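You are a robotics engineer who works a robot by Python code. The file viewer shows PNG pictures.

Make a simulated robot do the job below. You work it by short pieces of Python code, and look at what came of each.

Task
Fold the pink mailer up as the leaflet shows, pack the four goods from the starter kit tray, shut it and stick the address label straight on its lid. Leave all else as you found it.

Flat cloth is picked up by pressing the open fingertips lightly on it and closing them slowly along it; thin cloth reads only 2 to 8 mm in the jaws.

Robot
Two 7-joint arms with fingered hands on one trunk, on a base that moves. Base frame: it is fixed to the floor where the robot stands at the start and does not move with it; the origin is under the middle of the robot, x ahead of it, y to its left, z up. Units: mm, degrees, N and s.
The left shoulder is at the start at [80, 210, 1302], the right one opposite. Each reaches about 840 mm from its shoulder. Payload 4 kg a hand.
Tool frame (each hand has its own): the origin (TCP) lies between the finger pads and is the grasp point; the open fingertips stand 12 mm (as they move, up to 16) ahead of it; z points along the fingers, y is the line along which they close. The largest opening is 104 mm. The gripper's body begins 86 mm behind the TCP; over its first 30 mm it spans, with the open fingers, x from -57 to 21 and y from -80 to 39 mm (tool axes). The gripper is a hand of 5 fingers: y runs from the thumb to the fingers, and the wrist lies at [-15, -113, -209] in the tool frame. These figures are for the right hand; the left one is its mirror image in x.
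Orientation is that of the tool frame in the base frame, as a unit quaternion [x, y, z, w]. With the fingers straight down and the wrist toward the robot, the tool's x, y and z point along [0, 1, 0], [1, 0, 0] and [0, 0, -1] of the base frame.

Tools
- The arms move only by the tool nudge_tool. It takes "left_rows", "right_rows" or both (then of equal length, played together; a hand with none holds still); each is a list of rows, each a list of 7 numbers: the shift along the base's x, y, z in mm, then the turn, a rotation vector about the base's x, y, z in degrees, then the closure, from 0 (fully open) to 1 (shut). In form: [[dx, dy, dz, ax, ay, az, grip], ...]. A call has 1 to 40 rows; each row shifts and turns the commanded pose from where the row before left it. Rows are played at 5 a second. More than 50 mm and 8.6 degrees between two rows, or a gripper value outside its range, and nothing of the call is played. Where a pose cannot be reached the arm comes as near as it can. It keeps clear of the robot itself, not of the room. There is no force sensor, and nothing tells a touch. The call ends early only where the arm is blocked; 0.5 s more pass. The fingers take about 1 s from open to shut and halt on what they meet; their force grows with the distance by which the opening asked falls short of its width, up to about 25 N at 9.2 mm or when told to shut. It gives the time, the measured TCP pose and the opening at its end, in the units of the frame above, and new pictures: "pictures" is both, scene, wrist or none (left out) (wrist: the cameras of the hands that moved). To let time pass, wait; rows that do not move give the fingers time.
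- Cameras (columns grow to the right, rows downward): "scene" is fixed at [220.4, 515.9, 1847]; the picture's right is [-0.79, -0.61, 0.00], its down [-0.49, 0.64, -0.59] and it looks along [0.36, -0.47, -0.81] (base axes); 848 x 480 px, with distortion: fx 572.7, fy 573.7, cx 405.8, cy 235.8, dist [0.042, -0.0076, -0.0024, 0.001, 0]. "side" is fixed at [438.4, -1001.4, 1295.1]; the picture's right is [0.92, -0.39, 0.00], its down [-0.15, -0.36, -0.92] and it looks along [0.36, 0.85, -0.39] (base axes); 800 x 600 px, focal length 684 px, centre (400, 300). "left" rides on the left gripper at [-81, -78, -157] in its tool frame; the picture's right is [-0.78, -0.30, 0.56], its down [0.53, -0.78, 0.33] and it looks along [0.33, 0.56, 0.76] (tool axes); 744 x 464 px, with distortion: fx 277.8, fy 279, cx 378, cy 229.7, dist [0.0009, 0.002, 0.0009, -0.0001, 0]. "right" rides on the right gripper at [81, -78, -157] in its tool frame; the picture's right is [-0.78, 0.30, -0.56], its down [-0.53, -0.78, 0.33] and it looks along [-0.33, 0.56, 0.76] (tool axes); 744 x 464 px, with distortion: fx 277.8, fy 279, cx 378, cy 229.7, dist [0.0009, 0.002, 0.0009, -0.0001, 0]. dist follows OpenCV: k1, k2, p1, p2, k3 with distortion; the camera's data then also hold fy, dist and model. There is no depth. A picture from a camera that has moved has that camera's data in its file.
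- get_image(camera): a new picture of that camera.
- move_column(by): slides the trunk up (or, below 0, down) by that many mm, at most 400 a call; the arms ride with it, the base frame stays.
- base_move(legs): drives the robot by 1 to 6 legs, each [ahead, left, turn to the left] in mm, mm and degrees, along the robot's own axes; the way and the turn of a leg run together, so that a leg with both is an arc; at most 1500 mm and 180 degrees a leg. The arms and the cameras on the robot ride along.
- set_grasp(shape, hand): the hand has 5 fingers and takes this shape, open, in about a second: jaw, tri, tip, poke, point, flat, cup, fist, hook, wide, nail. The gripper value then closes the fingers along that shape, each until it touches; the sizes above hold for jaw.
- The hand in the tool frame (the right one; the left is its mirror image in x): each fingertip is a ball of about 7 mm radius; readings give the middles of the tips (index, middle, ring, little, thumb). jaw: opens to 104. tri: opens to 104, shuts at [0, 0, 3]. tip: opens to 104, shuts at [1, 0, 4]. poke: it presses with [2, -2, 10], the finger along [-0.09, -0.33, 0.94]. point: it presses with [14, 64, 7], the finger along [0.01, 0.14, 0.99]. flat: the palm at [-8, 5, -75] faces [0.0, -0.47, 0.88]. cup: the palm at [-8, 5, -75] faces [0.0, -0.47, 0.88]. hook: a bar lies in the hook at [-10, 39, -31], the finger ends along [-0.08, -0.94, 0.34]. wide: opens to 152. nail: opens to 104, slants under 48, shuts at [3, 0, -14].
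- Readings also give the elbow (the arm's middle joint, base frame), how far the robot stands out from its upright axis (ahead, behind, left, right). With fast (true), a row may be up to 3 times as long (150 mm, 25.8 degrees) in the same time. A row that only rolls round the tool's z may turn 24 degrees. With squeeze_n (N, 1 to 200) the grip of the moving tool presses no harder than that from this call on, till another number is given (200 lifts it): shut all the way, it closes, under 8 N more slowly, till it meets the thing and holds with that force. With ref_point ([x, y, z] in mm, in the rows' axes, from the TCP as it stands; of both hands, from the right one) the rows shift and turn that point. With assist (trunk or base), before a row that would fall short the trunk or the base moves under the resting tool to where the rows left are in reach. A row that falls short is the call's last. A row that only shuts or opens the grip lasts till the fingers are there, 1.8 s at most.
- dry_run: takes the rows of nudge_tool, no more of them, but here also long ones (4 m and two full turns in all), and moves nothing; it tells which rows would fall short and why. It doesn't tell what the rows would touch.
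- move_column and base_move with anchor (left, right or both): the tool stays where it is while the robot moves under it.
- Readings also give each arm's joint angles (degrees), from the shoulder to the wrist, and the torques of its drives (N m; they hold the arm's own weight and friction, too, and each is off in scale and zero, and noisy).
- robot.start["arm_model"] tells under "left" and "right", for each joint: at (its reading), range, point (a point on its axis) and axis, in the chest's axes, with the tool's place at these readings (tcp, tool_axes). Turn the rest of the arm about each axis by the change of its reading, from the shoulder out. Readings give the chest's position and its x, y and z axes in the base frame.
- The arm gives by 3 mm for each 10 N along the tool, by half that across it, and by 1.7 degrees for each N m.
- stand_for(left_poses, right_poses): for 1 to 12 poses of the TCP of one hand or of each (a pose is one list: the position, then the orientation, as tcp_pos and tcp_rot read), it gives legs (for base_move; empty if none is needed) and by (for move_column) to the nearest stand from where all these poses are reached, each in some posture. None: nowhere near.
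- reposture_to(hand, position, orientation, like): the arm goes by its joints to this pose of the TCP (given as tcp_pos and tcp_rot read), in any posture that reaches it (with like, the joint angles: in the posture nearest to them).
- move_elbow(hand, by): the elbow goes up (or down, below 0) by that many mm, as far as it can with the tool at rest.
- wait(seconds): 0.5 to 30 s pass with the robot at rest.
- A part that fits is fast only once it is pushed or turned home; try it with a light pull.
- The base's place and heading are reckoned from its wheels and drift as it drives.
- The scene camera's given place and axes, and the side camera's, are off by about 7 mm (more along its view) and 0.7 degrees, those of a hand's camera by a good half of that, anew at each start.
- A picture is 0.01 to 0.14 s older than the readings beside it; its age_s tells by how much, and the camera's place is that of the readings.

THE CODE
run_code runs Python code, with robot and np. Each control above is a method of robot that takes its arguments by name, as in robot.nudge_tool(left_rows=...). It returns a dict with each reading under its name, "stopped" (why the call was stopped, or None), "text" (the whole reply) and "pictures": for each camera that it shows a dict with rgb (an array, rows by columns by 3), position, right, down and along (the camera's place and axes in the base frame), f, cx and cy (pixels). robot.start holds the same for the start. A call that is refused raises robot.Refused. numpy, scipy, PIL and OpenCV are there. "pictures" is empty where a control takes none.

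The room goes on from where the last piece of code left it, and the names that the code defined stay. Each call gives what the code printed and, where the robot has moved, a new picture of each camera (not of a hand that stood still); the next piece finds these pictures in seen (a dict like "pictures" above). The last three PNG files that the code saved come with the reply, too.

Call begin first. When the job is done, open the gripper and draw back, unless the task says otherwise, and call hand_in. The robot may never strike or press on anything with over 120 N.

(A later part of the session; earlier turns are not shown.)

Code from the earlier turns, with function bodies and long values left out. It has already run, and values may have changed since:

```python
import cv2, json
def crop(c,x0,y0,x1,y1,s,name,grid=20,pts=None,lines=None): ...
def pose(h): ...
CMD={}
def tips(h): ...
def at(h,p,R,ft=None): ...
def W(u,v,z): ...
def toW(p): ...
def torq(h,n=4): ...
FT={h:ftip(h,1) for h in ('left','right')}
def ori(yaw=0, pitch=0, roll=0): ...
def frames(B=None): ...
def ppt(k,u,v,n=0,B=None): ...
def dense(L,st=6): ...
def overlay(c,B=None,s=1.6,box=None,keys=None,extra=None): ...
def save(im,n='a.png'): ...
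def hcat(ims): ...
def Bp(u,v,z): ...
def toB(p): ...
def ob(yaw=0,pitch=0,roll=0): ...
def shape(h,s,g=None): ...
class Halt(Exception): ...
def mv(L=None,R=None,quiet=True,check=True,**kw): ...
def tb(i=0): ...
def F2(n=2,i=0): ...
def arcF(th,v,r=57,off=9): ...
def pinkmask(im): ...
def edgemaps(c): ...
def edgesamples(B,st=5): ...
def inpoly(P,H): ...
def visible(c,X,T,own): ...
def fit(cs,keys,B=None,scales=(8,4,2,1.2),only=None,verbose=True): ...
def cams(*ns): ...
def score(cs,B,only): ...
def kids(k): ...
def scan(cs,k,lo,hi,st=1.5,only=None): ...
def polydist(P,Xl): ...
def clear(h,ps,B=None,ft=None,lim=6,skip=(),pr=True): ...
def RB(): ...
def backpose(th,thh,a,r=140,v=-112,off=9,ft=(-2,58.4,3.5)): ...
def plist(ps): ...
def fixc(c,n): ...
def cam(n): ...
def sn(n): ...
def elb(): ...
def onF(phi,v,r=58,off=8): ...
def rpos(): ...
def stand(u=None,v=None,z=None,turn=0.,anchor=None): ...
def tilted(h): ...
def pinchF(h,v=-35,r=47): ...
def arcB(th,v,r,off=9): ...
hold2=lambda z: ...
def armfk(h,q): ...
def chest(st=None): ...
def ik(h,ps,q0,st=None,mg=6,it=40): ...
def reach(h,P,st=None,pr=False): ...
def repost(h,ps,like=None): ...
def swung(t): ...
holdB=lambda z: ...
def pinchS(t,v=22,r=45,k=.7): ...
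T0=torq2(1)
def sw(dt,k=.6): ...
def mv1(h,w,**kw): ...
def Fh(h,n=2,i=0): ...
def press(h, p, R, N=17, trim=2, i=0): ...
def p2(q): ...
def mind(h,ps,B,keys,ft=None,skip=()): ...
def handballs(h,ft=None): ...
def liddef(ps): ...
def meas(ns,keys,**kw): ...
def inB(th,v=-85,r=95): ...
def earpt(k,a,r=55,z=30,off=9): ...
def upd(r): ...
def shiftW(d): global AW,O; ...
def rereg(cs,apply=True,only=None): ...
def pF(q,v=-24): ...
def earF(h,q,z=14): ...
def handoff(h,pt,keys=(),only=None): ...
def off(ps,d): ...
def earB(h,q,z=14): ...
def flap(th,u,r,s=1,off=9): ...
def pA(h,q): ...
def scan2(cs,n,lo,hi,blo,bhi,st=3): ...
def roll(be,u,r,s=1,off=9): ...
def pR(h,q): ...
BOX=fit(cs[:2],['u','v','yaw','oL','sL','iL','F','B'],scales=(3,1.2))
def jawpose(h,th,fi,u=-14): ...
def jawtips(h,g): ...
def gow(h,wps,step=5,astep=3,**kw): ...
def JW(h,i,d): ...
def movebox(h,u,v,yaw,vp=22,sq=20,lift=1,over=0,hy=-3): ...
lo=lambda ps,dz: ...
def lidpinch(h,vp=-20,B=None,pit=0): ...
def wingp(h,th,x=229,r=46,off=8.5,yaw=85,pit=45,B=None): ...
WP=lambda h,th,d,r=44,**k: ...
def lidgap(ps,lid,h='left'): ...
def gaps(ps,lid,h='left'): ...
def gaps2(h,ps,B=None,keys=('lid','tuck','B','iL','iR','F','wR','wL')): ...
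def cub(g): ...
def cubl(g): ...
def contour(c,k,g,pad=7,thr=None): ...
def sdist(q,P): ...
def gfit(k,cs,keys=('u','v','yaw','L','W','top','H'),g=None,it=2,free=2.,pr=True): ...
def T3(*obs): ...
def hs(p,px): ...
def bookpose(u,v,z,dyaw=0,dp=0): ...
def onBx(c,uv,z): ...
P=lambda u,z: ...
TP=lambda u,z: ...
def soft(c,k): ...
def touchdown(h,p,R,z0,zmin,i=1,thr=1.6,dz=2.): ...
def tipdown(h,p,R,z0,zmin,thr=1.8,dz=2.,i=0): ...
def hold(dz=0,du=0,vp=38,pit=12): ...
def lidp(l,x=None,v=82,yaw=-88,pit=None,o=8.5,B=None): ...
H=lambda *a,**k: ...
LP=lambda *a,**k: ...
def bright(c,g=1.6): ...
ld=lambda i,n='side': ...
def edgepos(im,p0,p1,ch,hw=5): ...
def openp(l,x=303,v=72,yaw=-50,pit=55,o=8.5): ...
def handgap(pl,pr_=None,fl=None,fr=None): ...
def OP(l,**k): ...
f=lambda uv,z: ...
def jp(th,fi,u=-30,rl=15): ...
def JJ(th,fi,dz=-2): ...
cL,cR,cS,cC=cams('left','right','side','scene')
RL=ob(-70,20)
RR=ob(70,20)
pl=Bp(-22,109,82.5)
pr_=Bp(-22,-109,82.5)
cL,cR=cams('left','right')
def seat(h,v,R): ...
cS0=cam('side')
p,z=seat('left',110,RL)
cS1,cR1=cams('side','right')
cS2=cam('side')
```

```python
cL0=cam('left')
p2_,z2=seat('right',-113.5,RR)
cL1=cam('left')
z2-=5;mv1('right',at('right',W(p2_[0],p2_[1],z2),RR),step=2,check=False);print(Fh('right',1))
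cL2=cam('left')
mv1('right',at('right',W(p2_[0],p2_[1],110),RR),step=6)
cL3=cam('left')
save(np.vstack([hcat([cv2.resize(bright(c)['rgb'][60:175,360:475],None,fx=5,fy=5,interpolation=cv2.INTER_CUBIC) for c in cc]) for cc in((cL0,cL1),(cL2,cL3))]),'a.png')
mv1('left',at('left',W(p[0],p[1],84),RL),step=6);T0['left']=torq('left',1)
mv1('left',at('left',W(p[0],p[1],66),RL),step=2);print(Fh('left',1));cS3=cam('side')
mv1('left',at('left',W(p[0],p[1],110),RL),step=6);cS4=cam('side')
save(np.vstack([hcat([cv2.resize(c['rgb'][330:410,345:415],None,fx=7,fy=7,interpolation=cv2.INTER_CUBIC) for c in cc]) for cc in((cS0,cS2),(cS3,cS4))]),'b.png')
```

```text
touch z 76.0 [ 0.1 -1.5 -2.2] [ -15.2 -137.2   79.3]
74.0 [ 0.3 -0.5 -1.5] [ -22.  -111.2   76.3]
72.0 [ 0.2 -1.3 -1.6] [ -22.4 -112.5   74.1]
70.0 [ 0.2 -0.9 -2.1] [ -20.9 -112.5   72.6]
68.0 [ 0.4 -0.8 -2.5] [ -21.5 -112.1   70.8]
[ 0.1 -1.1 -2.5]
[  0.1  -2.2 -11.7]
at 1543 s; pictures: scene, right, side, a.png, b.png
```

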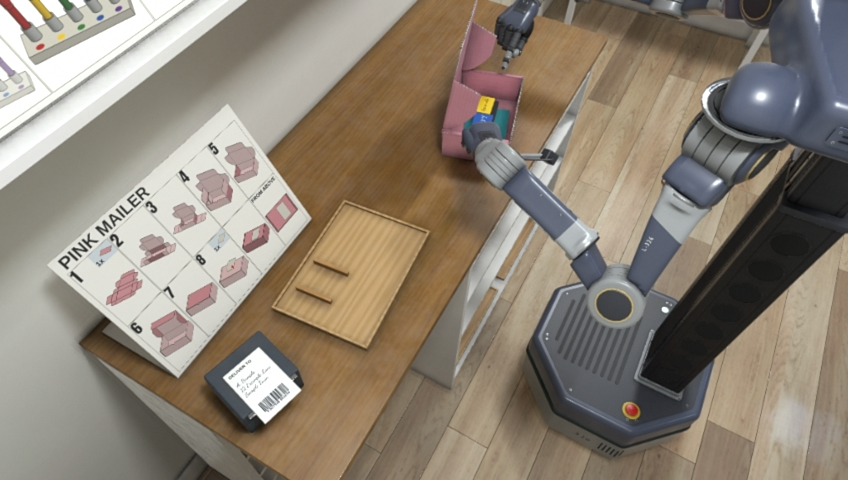

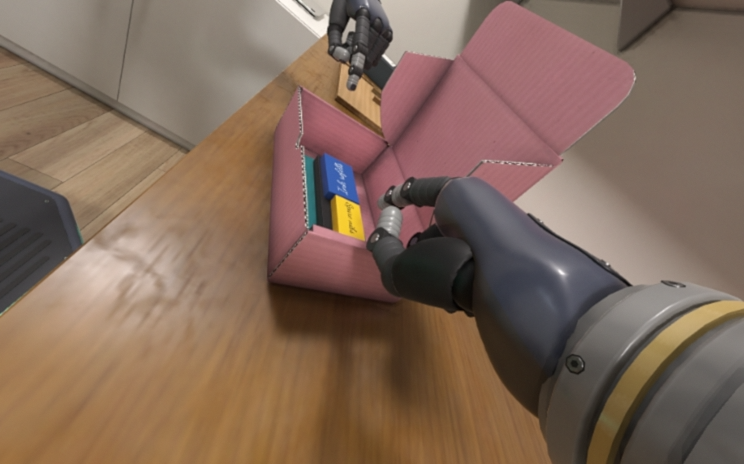

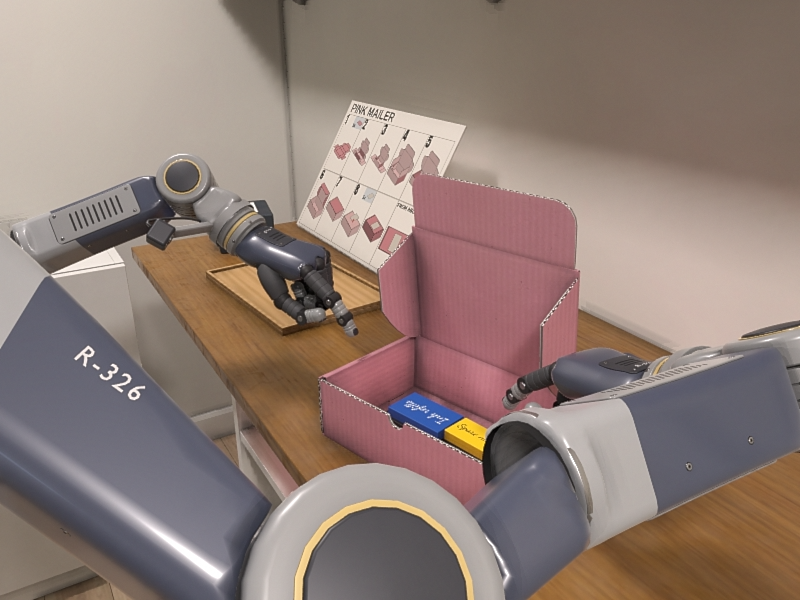

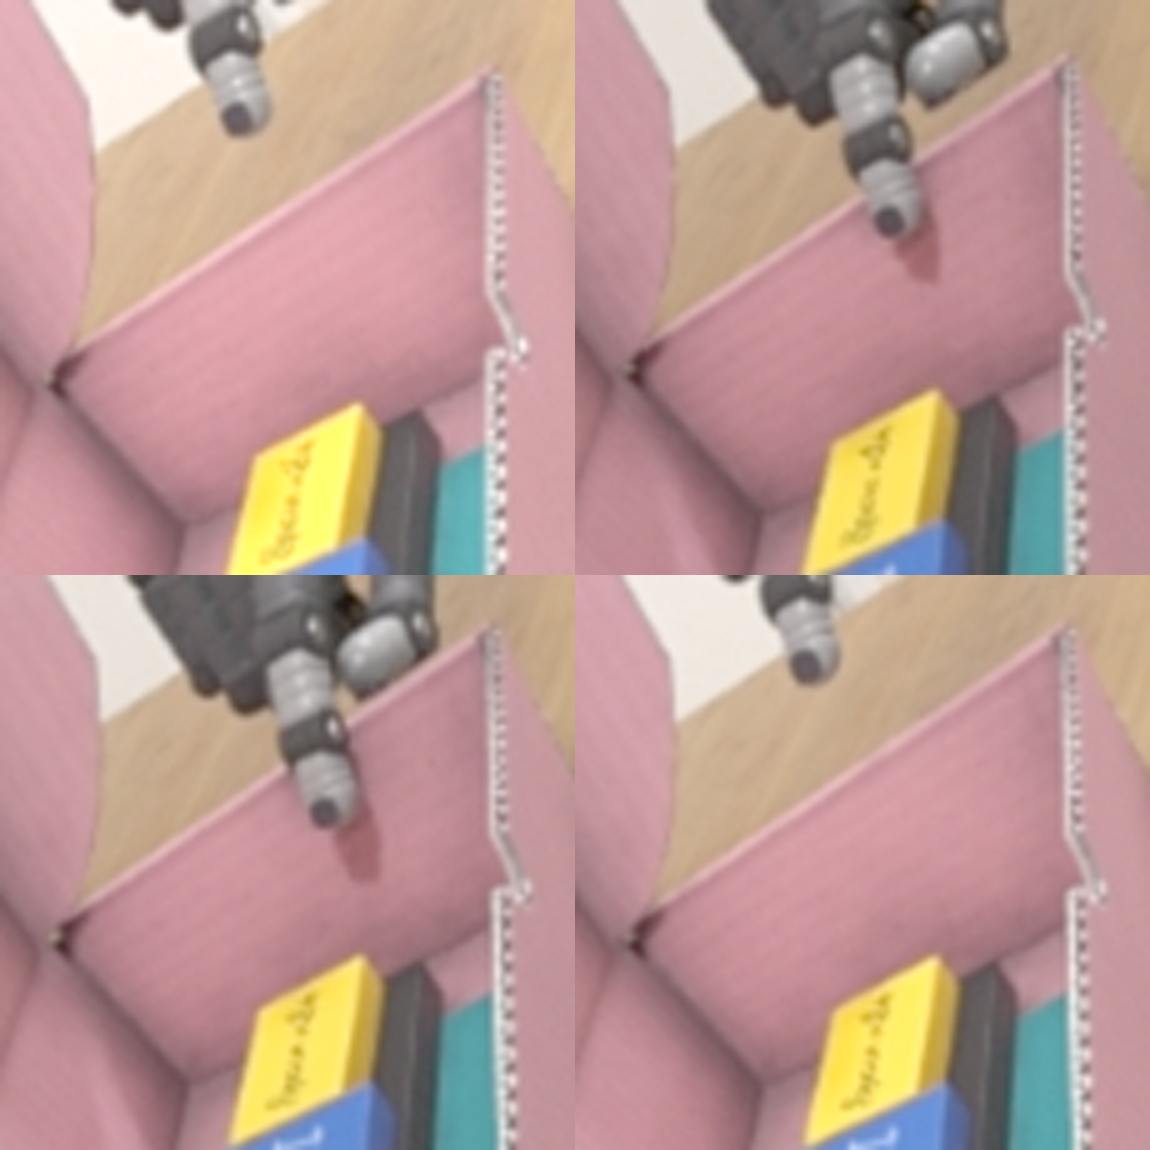

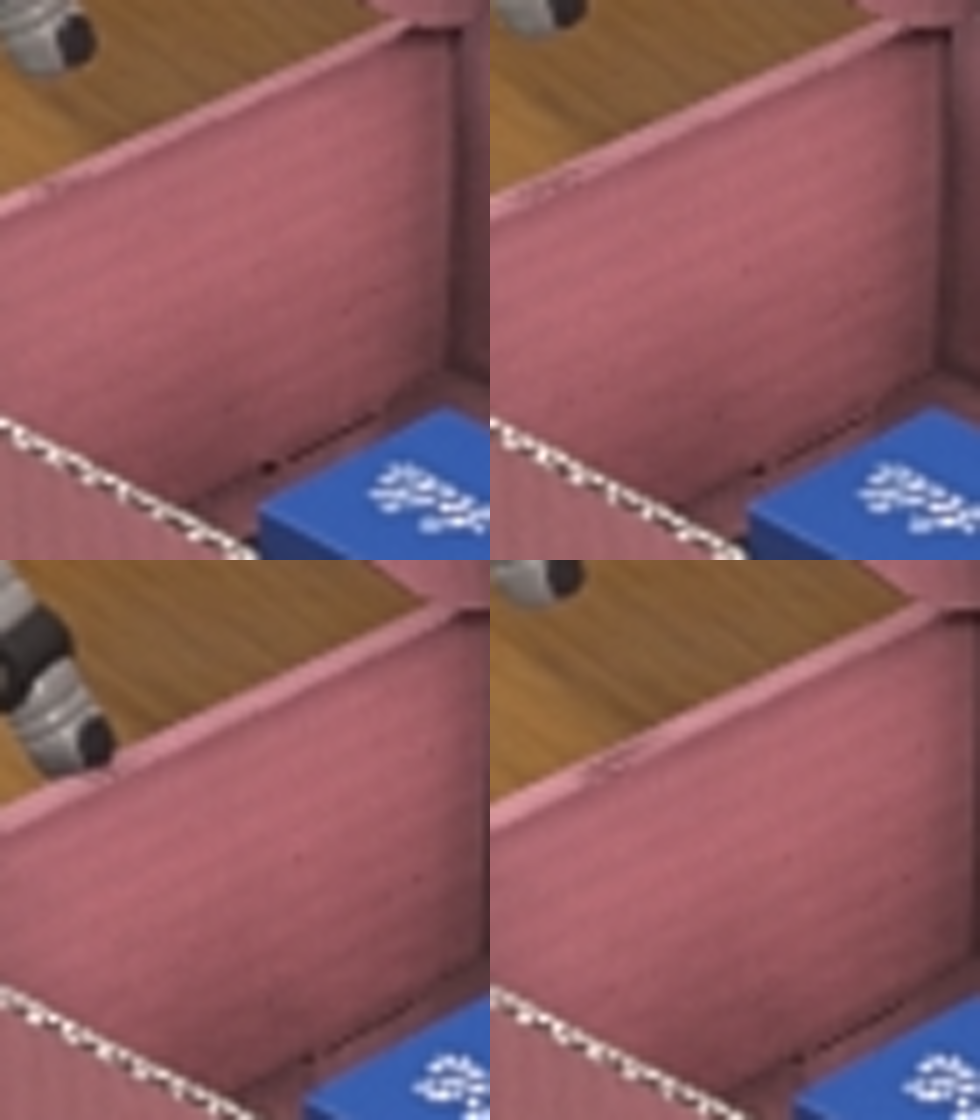

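```python
cL,cR,cS=cams('left','right','side')
Bs=[fit([c],['u','v','yaw']+(['z'] if c is not cS else [])+['lid'],B={**BOX,'v':BOX['v']-9},scales=(6,3,1.2)) for c in (cL,cR,cS)]
BOX.update({k:float(np.mean([b[k] for b in Bs[:2]]))+d for k,d in (('u',0),('v',1.5),('yaw',-.3))})
p2_,z2=seat('right',-118,RR)
cL1=cam('left')
save(hcat([cv2.resize(bright(c)['rgb'][60:175,360:475],None,fx=5,fy=5,interpolation=cv2.INTER_CUBIC) for c in (cL,cL1)]),'a.png')
```

```text
{'u': -19.9, 'v': -35.8, 'yaw': 14.8, 'z': -3.2, 'lid': 8.1} med 0.60 [576]
{'u': -19.9, 'v': -33.5, 'yaw': 15.9, 'z': -3.9, 'lid': 8.0} med 0.66 [560]
{'u': -19.3, 'v': -32.7, 'yaw': 14.8, 'lid': 7.7} med 0.49 [409]
touch z 78.0 [-0.3  0.2 -2.6] [  -8.9 -151.3   79.9]
76.0 [-0.5  0.5 -4.4] [ -20.4 -116.5   80.8]
74.0 [-0.2  0.6 -6.5] [ -20.4 -116.2   79.5]
72.0 [-0.3  1.2 -8.3] [ -19.9 -116.5   81.8]
70.0 [ -0.2   0.7 -10.1] [ -20.7 -116.1   79.6]
at 1560 s; pictures: scene, right, side, a.png
```

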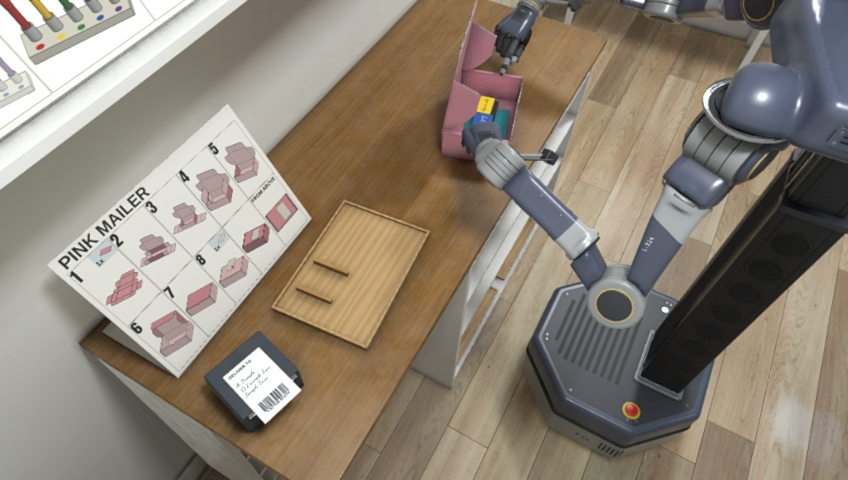

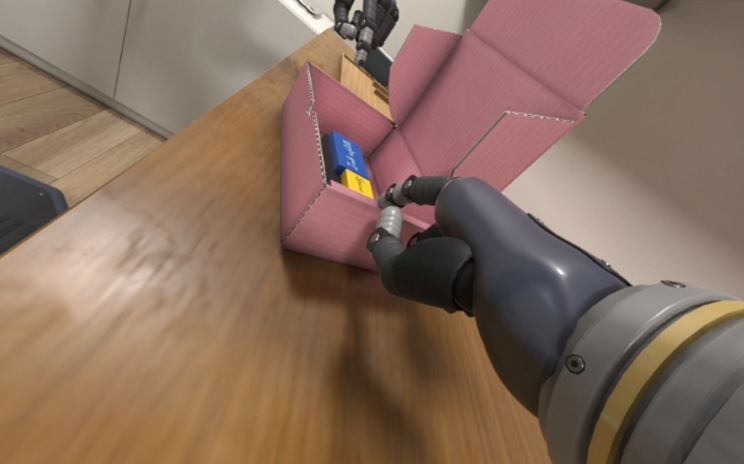

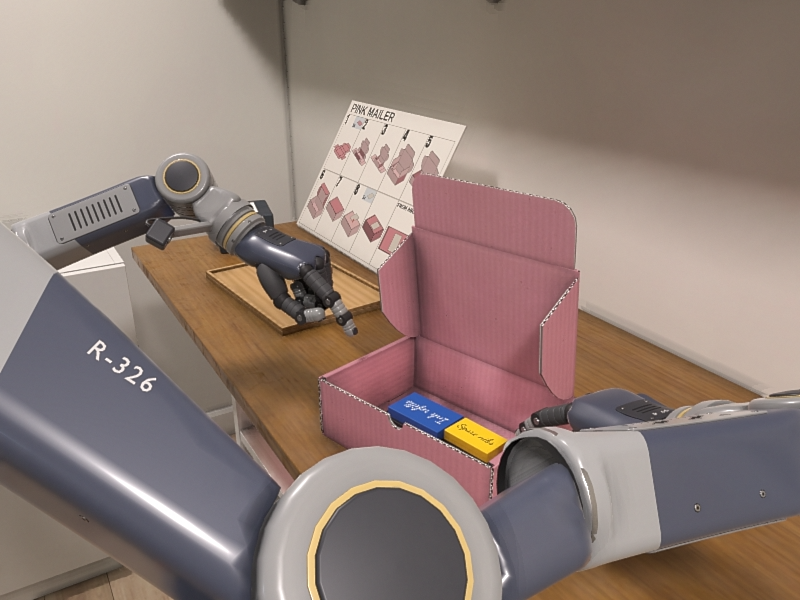

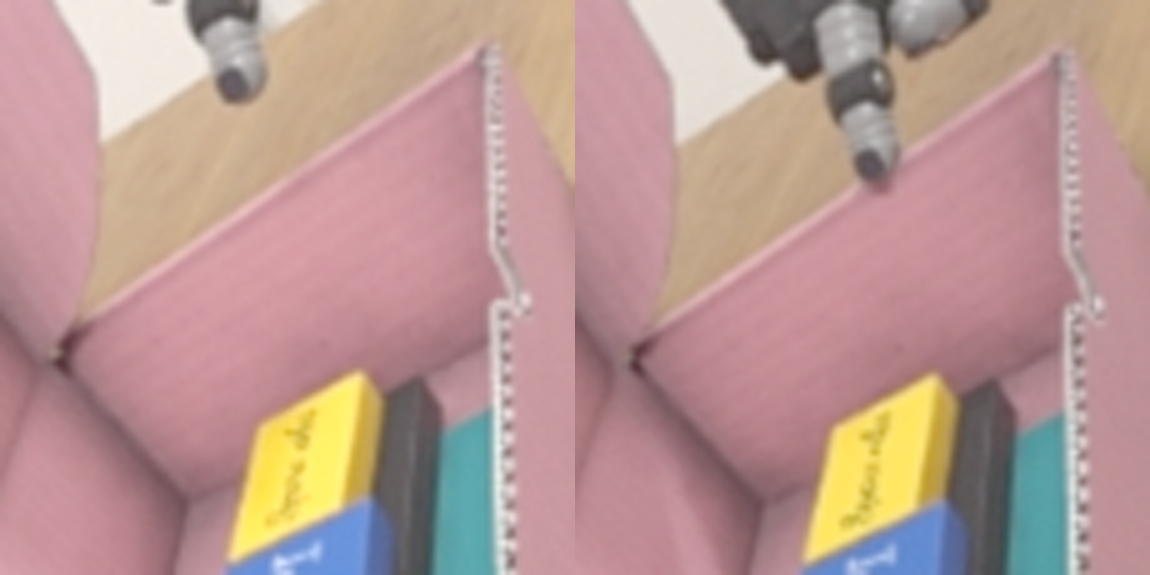

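```python
mv1('right',at('right',W(p2_[0],p2_[1],115),RR),step=8)
mv1('right',[at('right',Bp(-90,-130,150),ob(50,20)),at('right',Bp(-175,-45,105),ob(10,40))],step=25)
BOX.update(lid=8)
def lidp(l,x=None,v=82,yaw=-88,pit=None,o=8.5,B=None):
    x=np.interp(l,[5,30,50,90],[268,258,246,232]) if x is None else x
    pit=np.interp(l,[-10,40,90],[42,36,25]) if pit is None else pit
    return at('left',ppt('lid',x,v,-o,B={**(B or BOX),'lid':l}),ob(yaw,pit))
dL=RB()@np.array([0,0,0])
w=[at('left',Bp(-22,165,150),RL),LP(8,v=175,o=0),LP(8,v=150,o=28),LP(8,v=82,o=28),LP(8,o=14)]
for p in w: clear('left',p,BOX,lim=8)
mv1('left',w,step=18)
T0['left']=torq('left',1)
mv1('left',[LP(a) for a in (12,16,20,24,28,32)],step=4);print(Fh('left',1))
cR,cS=cams('right','side');B1=fit([cR],['u','v','yaw','z','pitch','lid'],B={**BOX,'lid':32},scales=(6,3,1.2))
crop(bright(cR),180,0,560,300,2.5,'a.png')
```

```text
left clear
left clear
left clear
left clear
left lid/indexD:6
[-0.5 -1.1 -1.4]
{'u': -23.4, 'v': -31.8, 'yaw': 14.6, 'z': -0.9, 'pitch': 1.1, 'lid': 30.5} med 0.53 [460]
at 1575 s; pictures: scene, right, left, side, a.png
```

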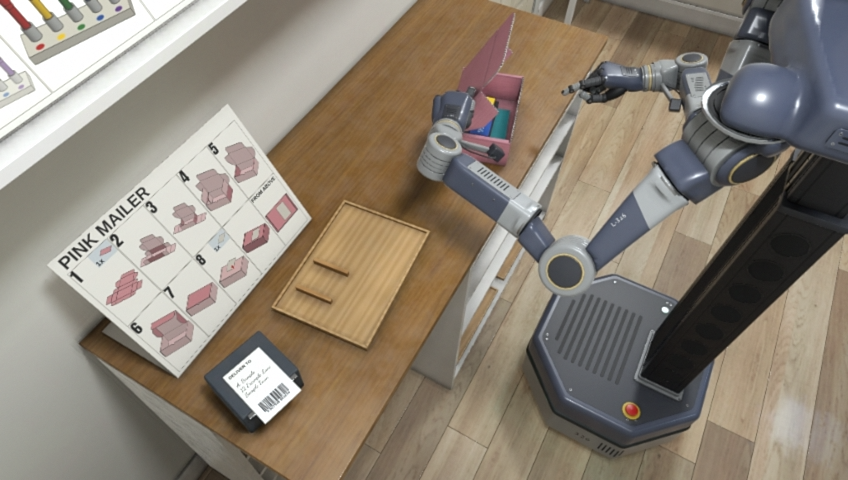

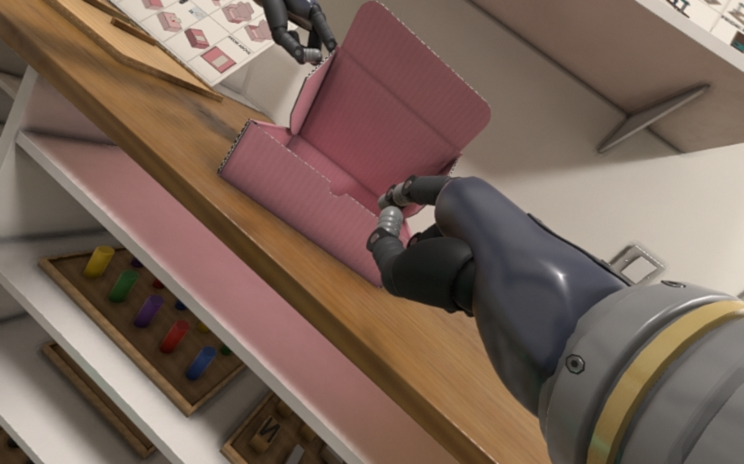

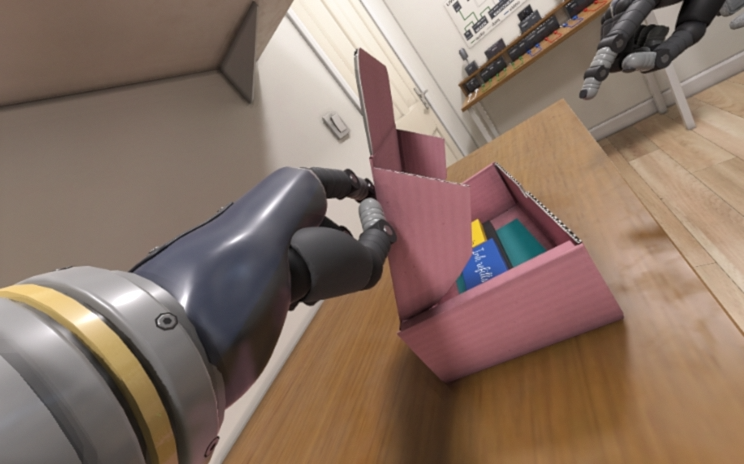

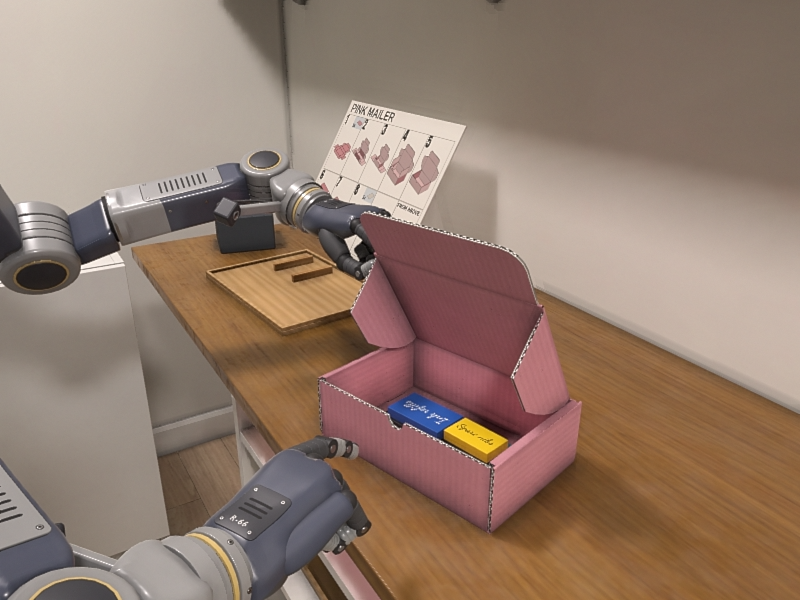

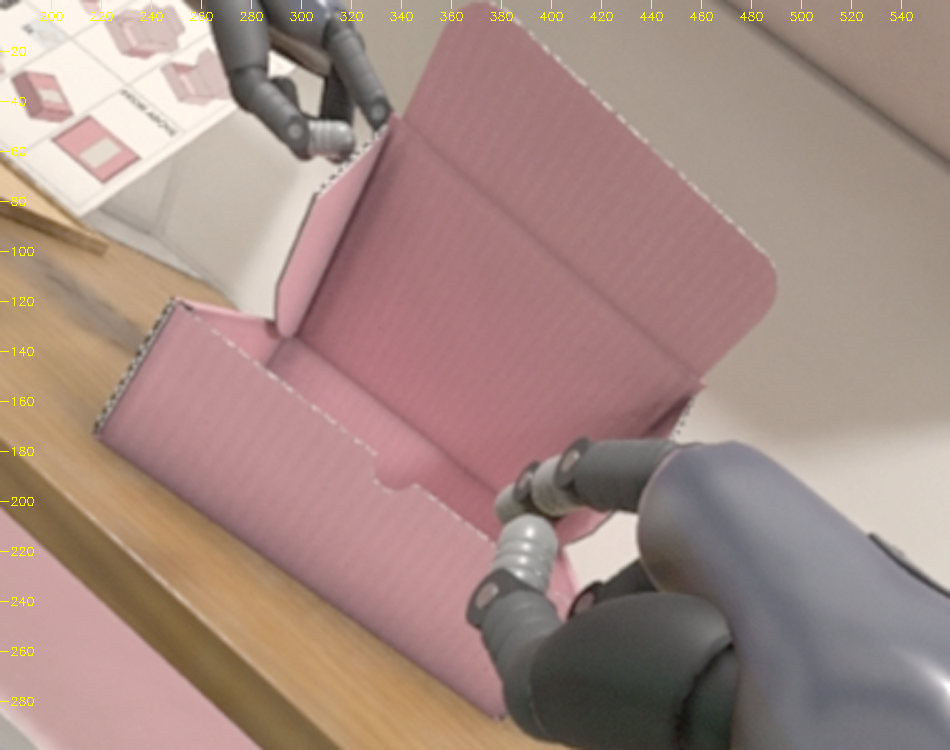

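```python
ims=[]
for ls in ((36,40,45,50),(54,58,62,66)):
    mv1('left',[LP(a) for a in ls],step=4);print(Fh('left',1))
    cS=cam('side');B1=fit([cS],['u','v','yaw','lid','tuck','pitch'],B={**BOX,'lid':ls[-1]},scales=(6,3,1.2))
    ims.append(cv2.resize(bright(cS)['rgb'][240:540,290:600],None,fx=2,fy=2,interpolation=cv2.INTER_CUBIC))
save(hcat(ims),'a.png')
```

```text
[ 0.3 -2.3 -3.3]
{'u': -22.5, 'v': -35.5, 'yaw': 15.6, 'lid': 50.9, 'tuck': 0.3, 'pitch': 1.0} med 0.66 [598]
[ 0.9 -2.3 -3.8]
{'u': -21.3, 'v': -34.6, 'yaw': 14.8, 'lid': 64.8, 'tuck': 3.5, 'pitch': 0.4} med 0.61 [589]
at 1581 s; pictures: scene, left, side, a.png
```

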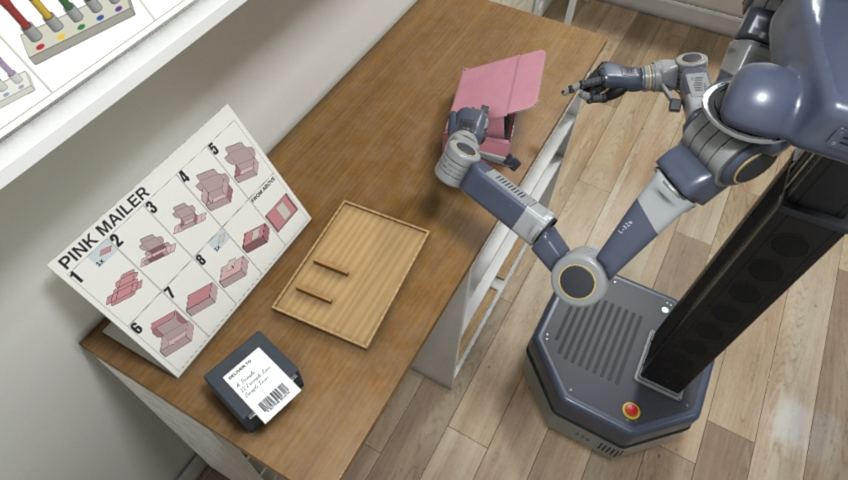

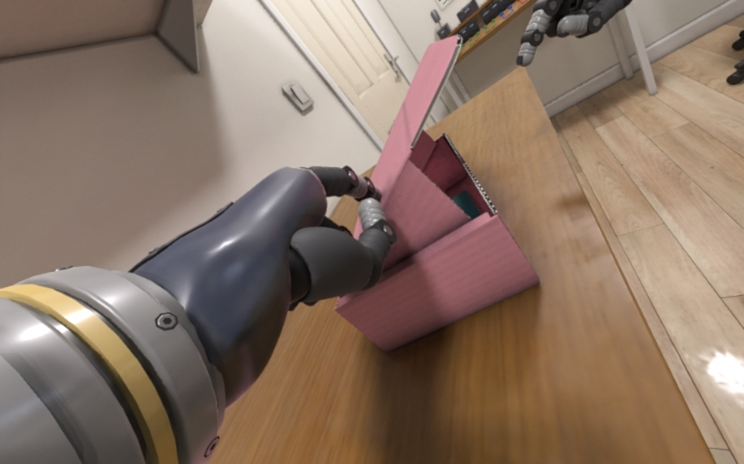

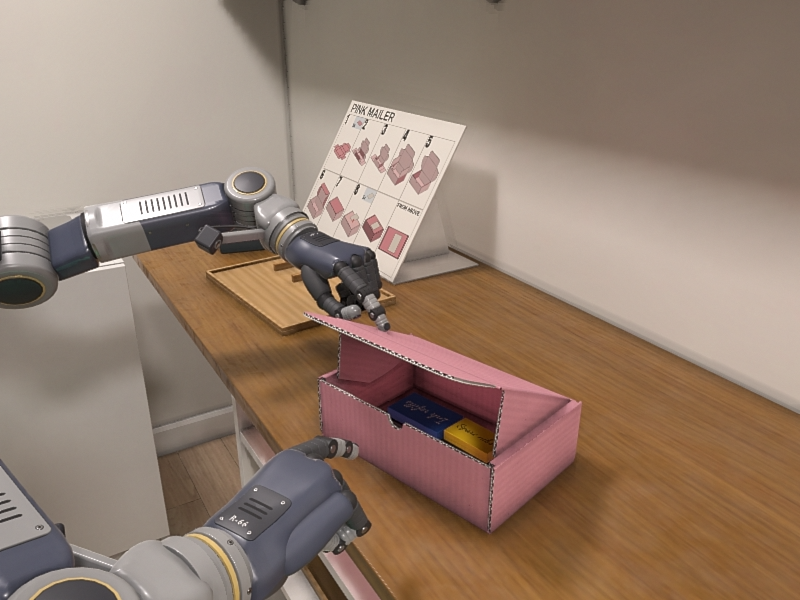

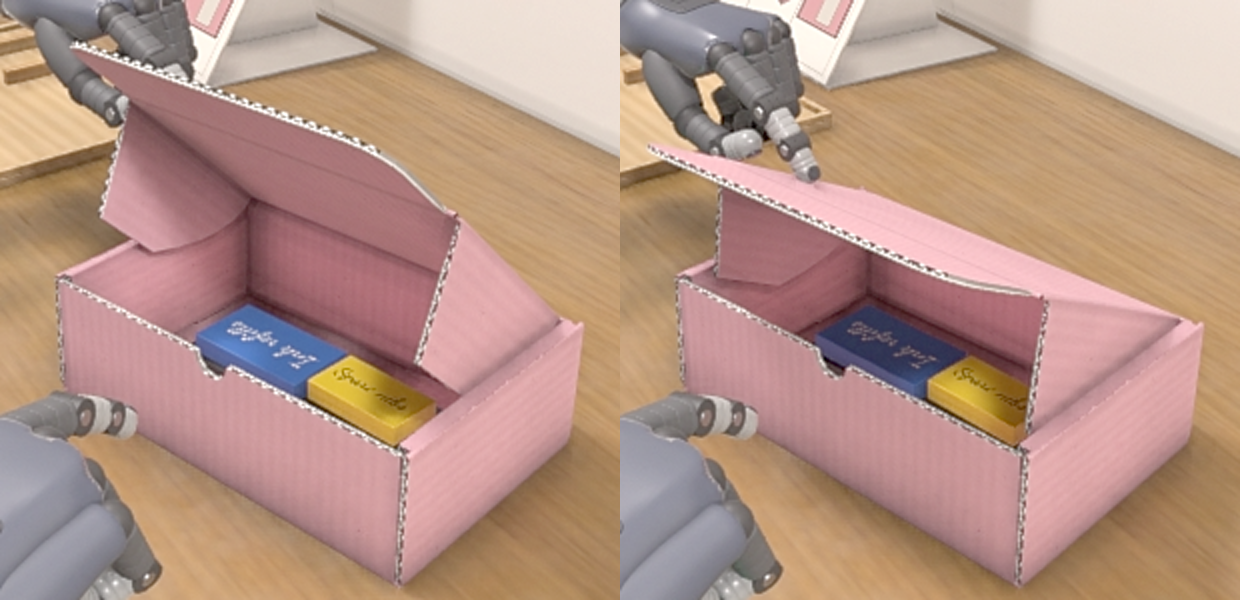

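```python
BOX.update(u=-21,v=-34,yaw=14.9,B=89.5)
for ls in ((70,74,78,82),(85,88),(91,)):
    mv1('left',[LP(a) for a in ls],step=3);print(ls[-1],Fh('left',1),toB(tips('left')[0]))
cL,cR,cS=cams('left','right','side')
B1=fit([cS],['u','v','yaw','lid','tuck','B','F'],B={**BOX,'lid':88},scales=(6,3,1.2))
B2=fit([cR],['u','v','yaw','z','lid','tuck'],B=B1,scales=(6,3,1.2))
save(overlay(bright(cS),B1,s=3,box=(270,290,600,550)),'a.png')
```

```text
82 [ 2.1 -3.2 -3.5] [-14.7  82.2  96.2]
88 [ 2.4 -3.4 -3.5] [-12.8  83.3  88.4]
91 [ 1.8 -2.4 -3.3] [-13.1  83.1  83. ]
{'u': -20.1, 'v': -35.1, 'yaw': 15.1, 'lid': 88.4, 'tuck': 4.1, 'B': 89.3, 'F': 92.7} med 0.54 [473]
{'u': -18.2, 'v': -29.4, 'yaw': 15.2, 'z': -0.6, 'lid': 87.1, 'tuck': 7.4} med 0.73 [300]
at 1587 s; pictures: scene, left, side, a.png
```

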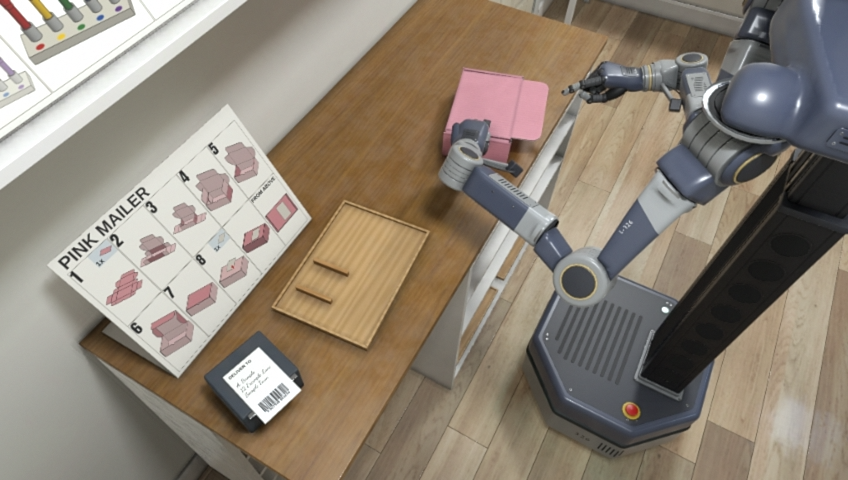

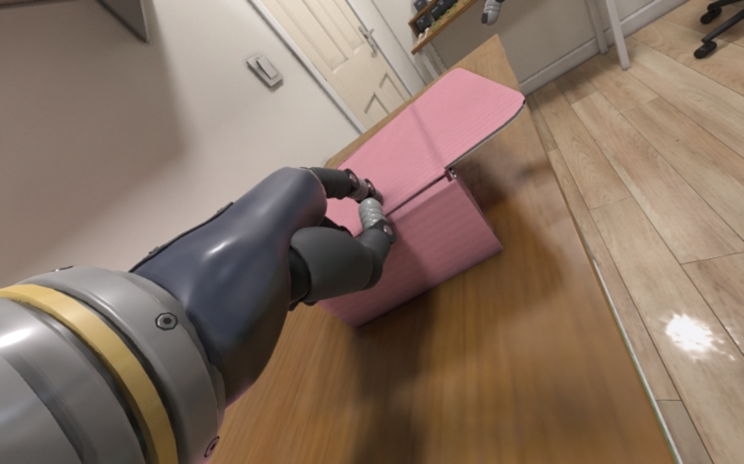

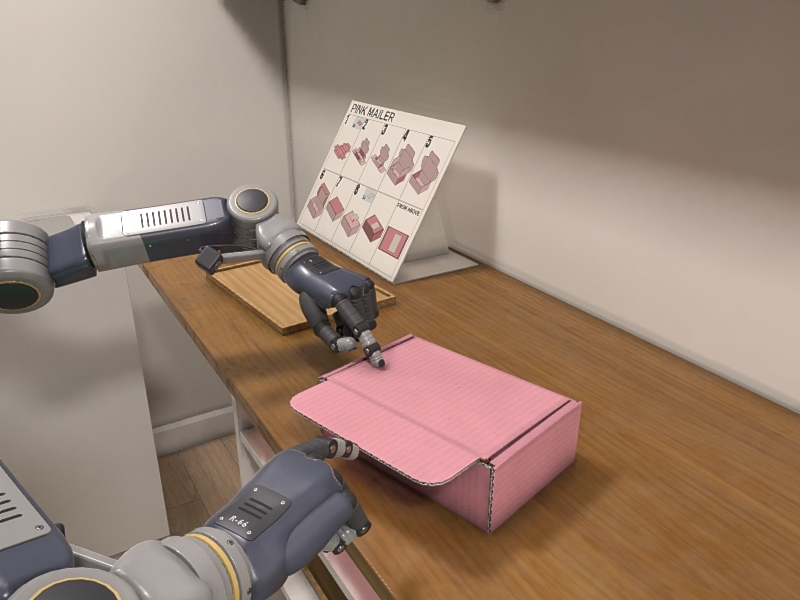

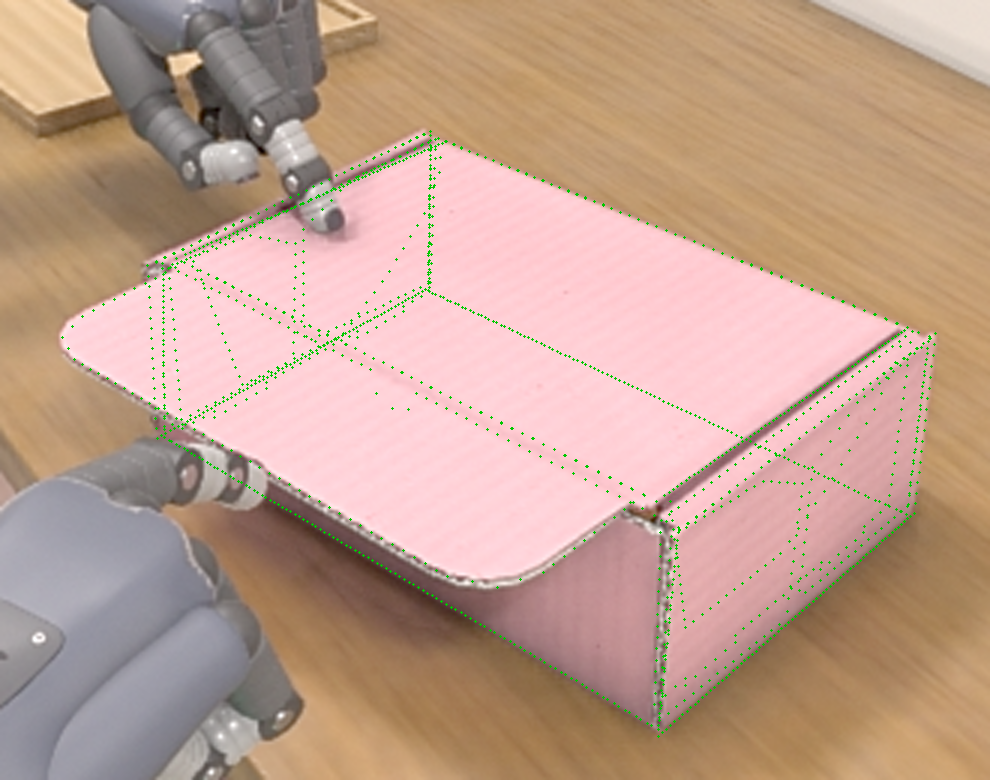

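```python
BOX.update(u=-20,v=-34.5,yaw=15.1,lid=88.4,tuck=4,B=89.3,F=89)
FT2={h:FT[h]+4.5*np.array([0,.14,.99]) for h in('left','right')}
dR=RB()@np.array([1,3,-2.5])
def TK(l,t,s=40,v=40,yaw=12,pit=None,o=8.5):
    pit=np.interp(l+t,[90,150,175],[22,38,50]) if pit is None else pit
    return at('right',ppt('tuck',287+s,v,-o,B={**BOX,'lid':l,'tuck':t})+dR,ob(yaw,pit),FT2['right'])
S1=[(88.4,4),(88.4,15),(88,25),(87.5,35),(87,45),(86,55),(84.5,63)]
for l,t in S1[::2]: print(clear('right',TK(l,t),{**BOX,'lid':l,'tuck':t},lim=10,pr=False),handgap(CMD['left'],TK(l,t)))
mv1('right',[TK(88.4,4,s=75,o=45),TK(88.4,4,o=25),TK(88.4,4,o=14)],step=15)
T0['right']=torq('right',2);T0['left']=torq('left',1)
ims=[]
for seg in (S1[:3],S1[3:5]):
    mv1('right',[TK(l,t) for l,t in seg],step=2.5,astep=1.5);print(seg[-1],Fh('right',1),Fh('left',1))
    cL,cS=cams('left','side');B1=fit([cS],['u','v','yaw','lid','tuck'],B={**BOX,'lid':seg[-1][0],'tuck':seg[-1][1]},scales=(6,3,1.2))
    ims.append(cv2.resize(bright(cL)['rgb'][40:340,330:560],None,fx=2.6,fy=2.6,interpolation=cv2.INTER_CUBIC))
save(hcat(ims),'a.png')
```

```text
tuck/indexD:2 indexD-indexD 91
tuck/indexD:2 indexD-indexD 91
tuck/indexD:2 indexD-indexD 88
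tuck/indexD:2 indexD-indexD 83
(88, 25) [-0.4  1.  -3.2] [ 0.  -0.1  1. ]
{'u': -20.0, 'v': -35.1, 'yaw': 15.2, 'lid': 88.2, 'tuck': 15.9} med 0.55 [409]
(87, 45) [ 0.6  0.7 -5.9] [ 0.  -0.2  0.1]
{'u': -19.2, 'v': -34.9, 'yaw': 14.9, 'lid': 88.5, 'tuck': 28.4} med 0.81 [469]
at 1598 s; pictures: scene, right, left, side, a.png
```

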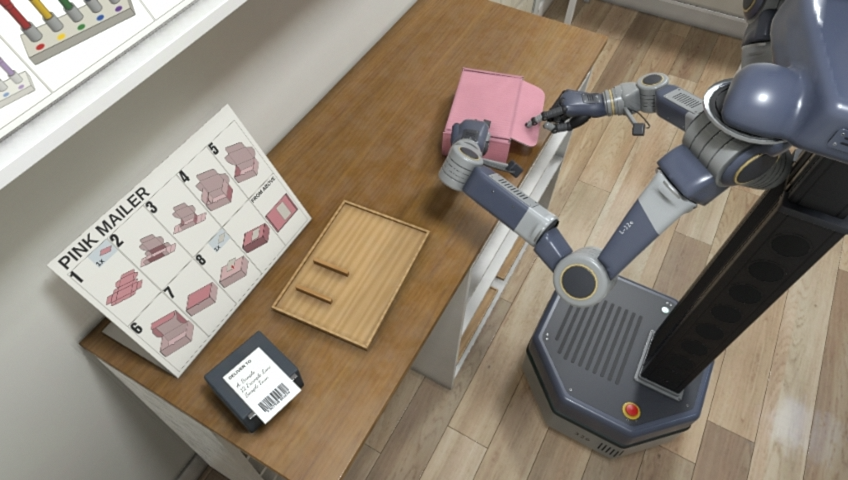

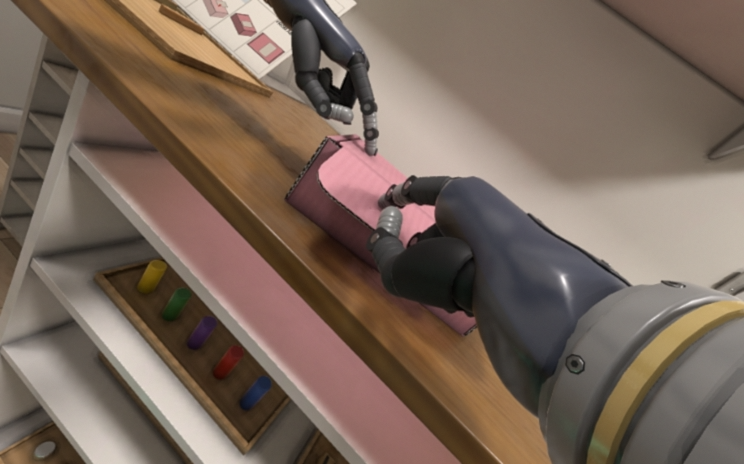

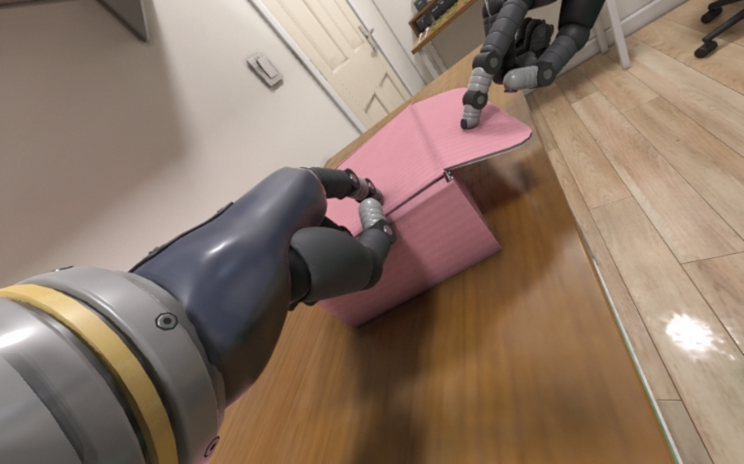

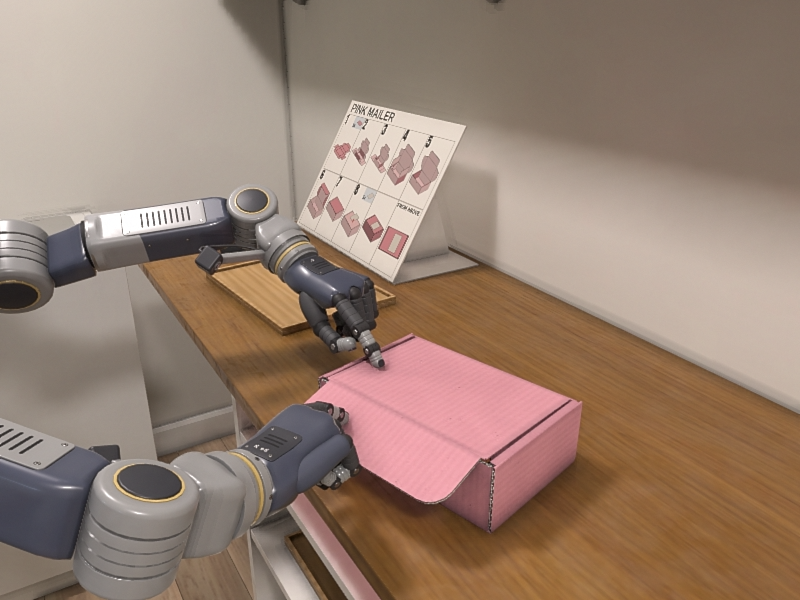

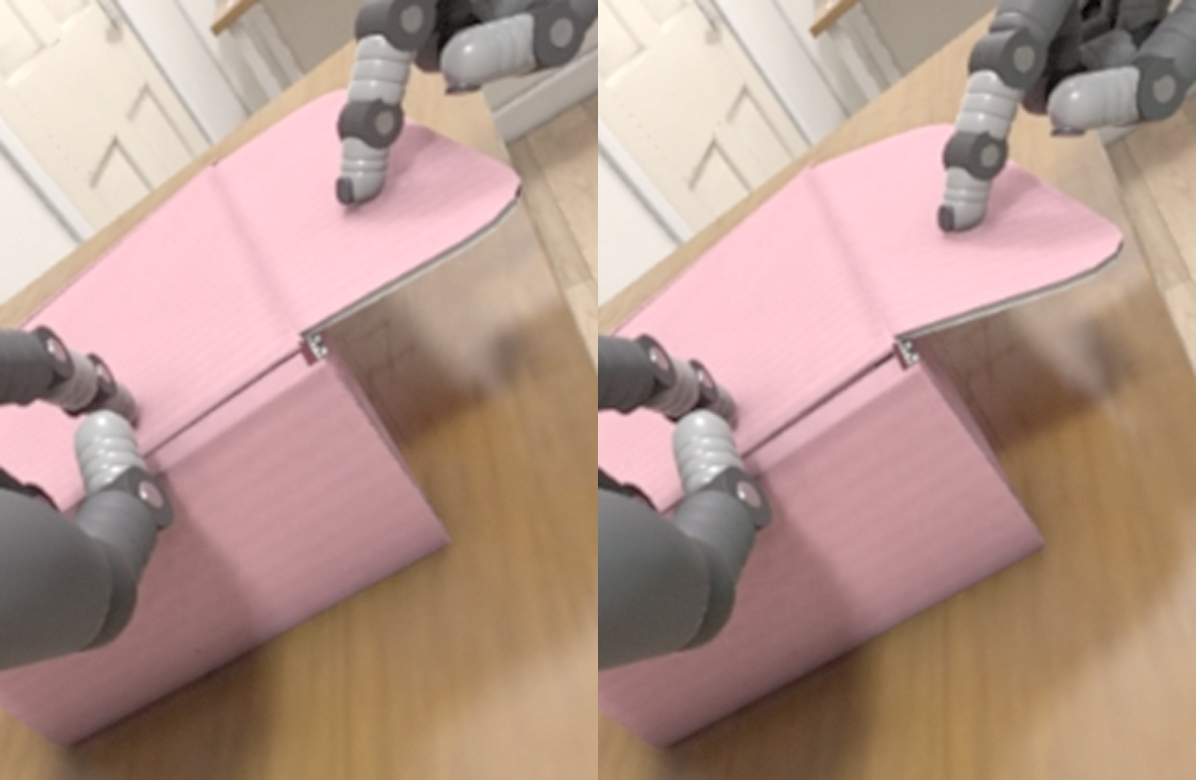

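```python
def tstate(B0,pr=True):
    cL,cS=cams('left','side');B1=fit([cS],['u','v','yaw','lid','tuck'],B=B0,scales=(8,4,2,1.2),verbose=pr)
    R,t=frames(B1)['tuck'];ps=pose('right');c=tips('right')[0]+ps[1]@(4.5*np.array([0,.14,.99]))
    if pr: print('  finger in tuck frame',(((c-dR)-t)@R-[287,0,0]).round(1),'F',Fh('right',1),Fh('left',1))
    return B1,cL,cS
ims=[]
for seg,g_ in (([(86.5,52,42),(86,60,44)],42),([(85,68,45),(84,76,45)],56)):
    mv1('right',[TK(l,t,s) for l,t,s in seg],step=2.5,astep=1.5)
    B1,cL,cS=tstate({**B1,'tuck':g_})
    ims.append(cv2.resize(bright(cL)['rgb'][40:340,330:560],None,fx=2.6,fy=2.6,interpolation=cv2.INTER_CUBIC))
save(hcat(ims),'a.png');save(overlay(bright(cS),B1,s=3,box=(270,290,600,550)),'b.png')
```

```text
{'u': -19.9, 'v': -34.6, 'yaw': 14.5, 'lid': 89.2, 'tuck': 35.5} med 0.92 [505]
  finger in tuck frame [34.9 41.1 -6.1] F [-0.9  0.3 -7.1] [-0.3  0.5  0.1]
{'u': -9.9, 'v': -34.6, 'yaw': 12.8, 'lid': 89.5, 'tuck': 39.0} med 0.93 [535]
  finger in tuck frame [42.6 38.6 -4.9] F [-1.5 -0.4 -2.5] [-0.4 -0.1 -0.4]
at 1604 s; pictures: scene, right, side, a.png, b.png
```

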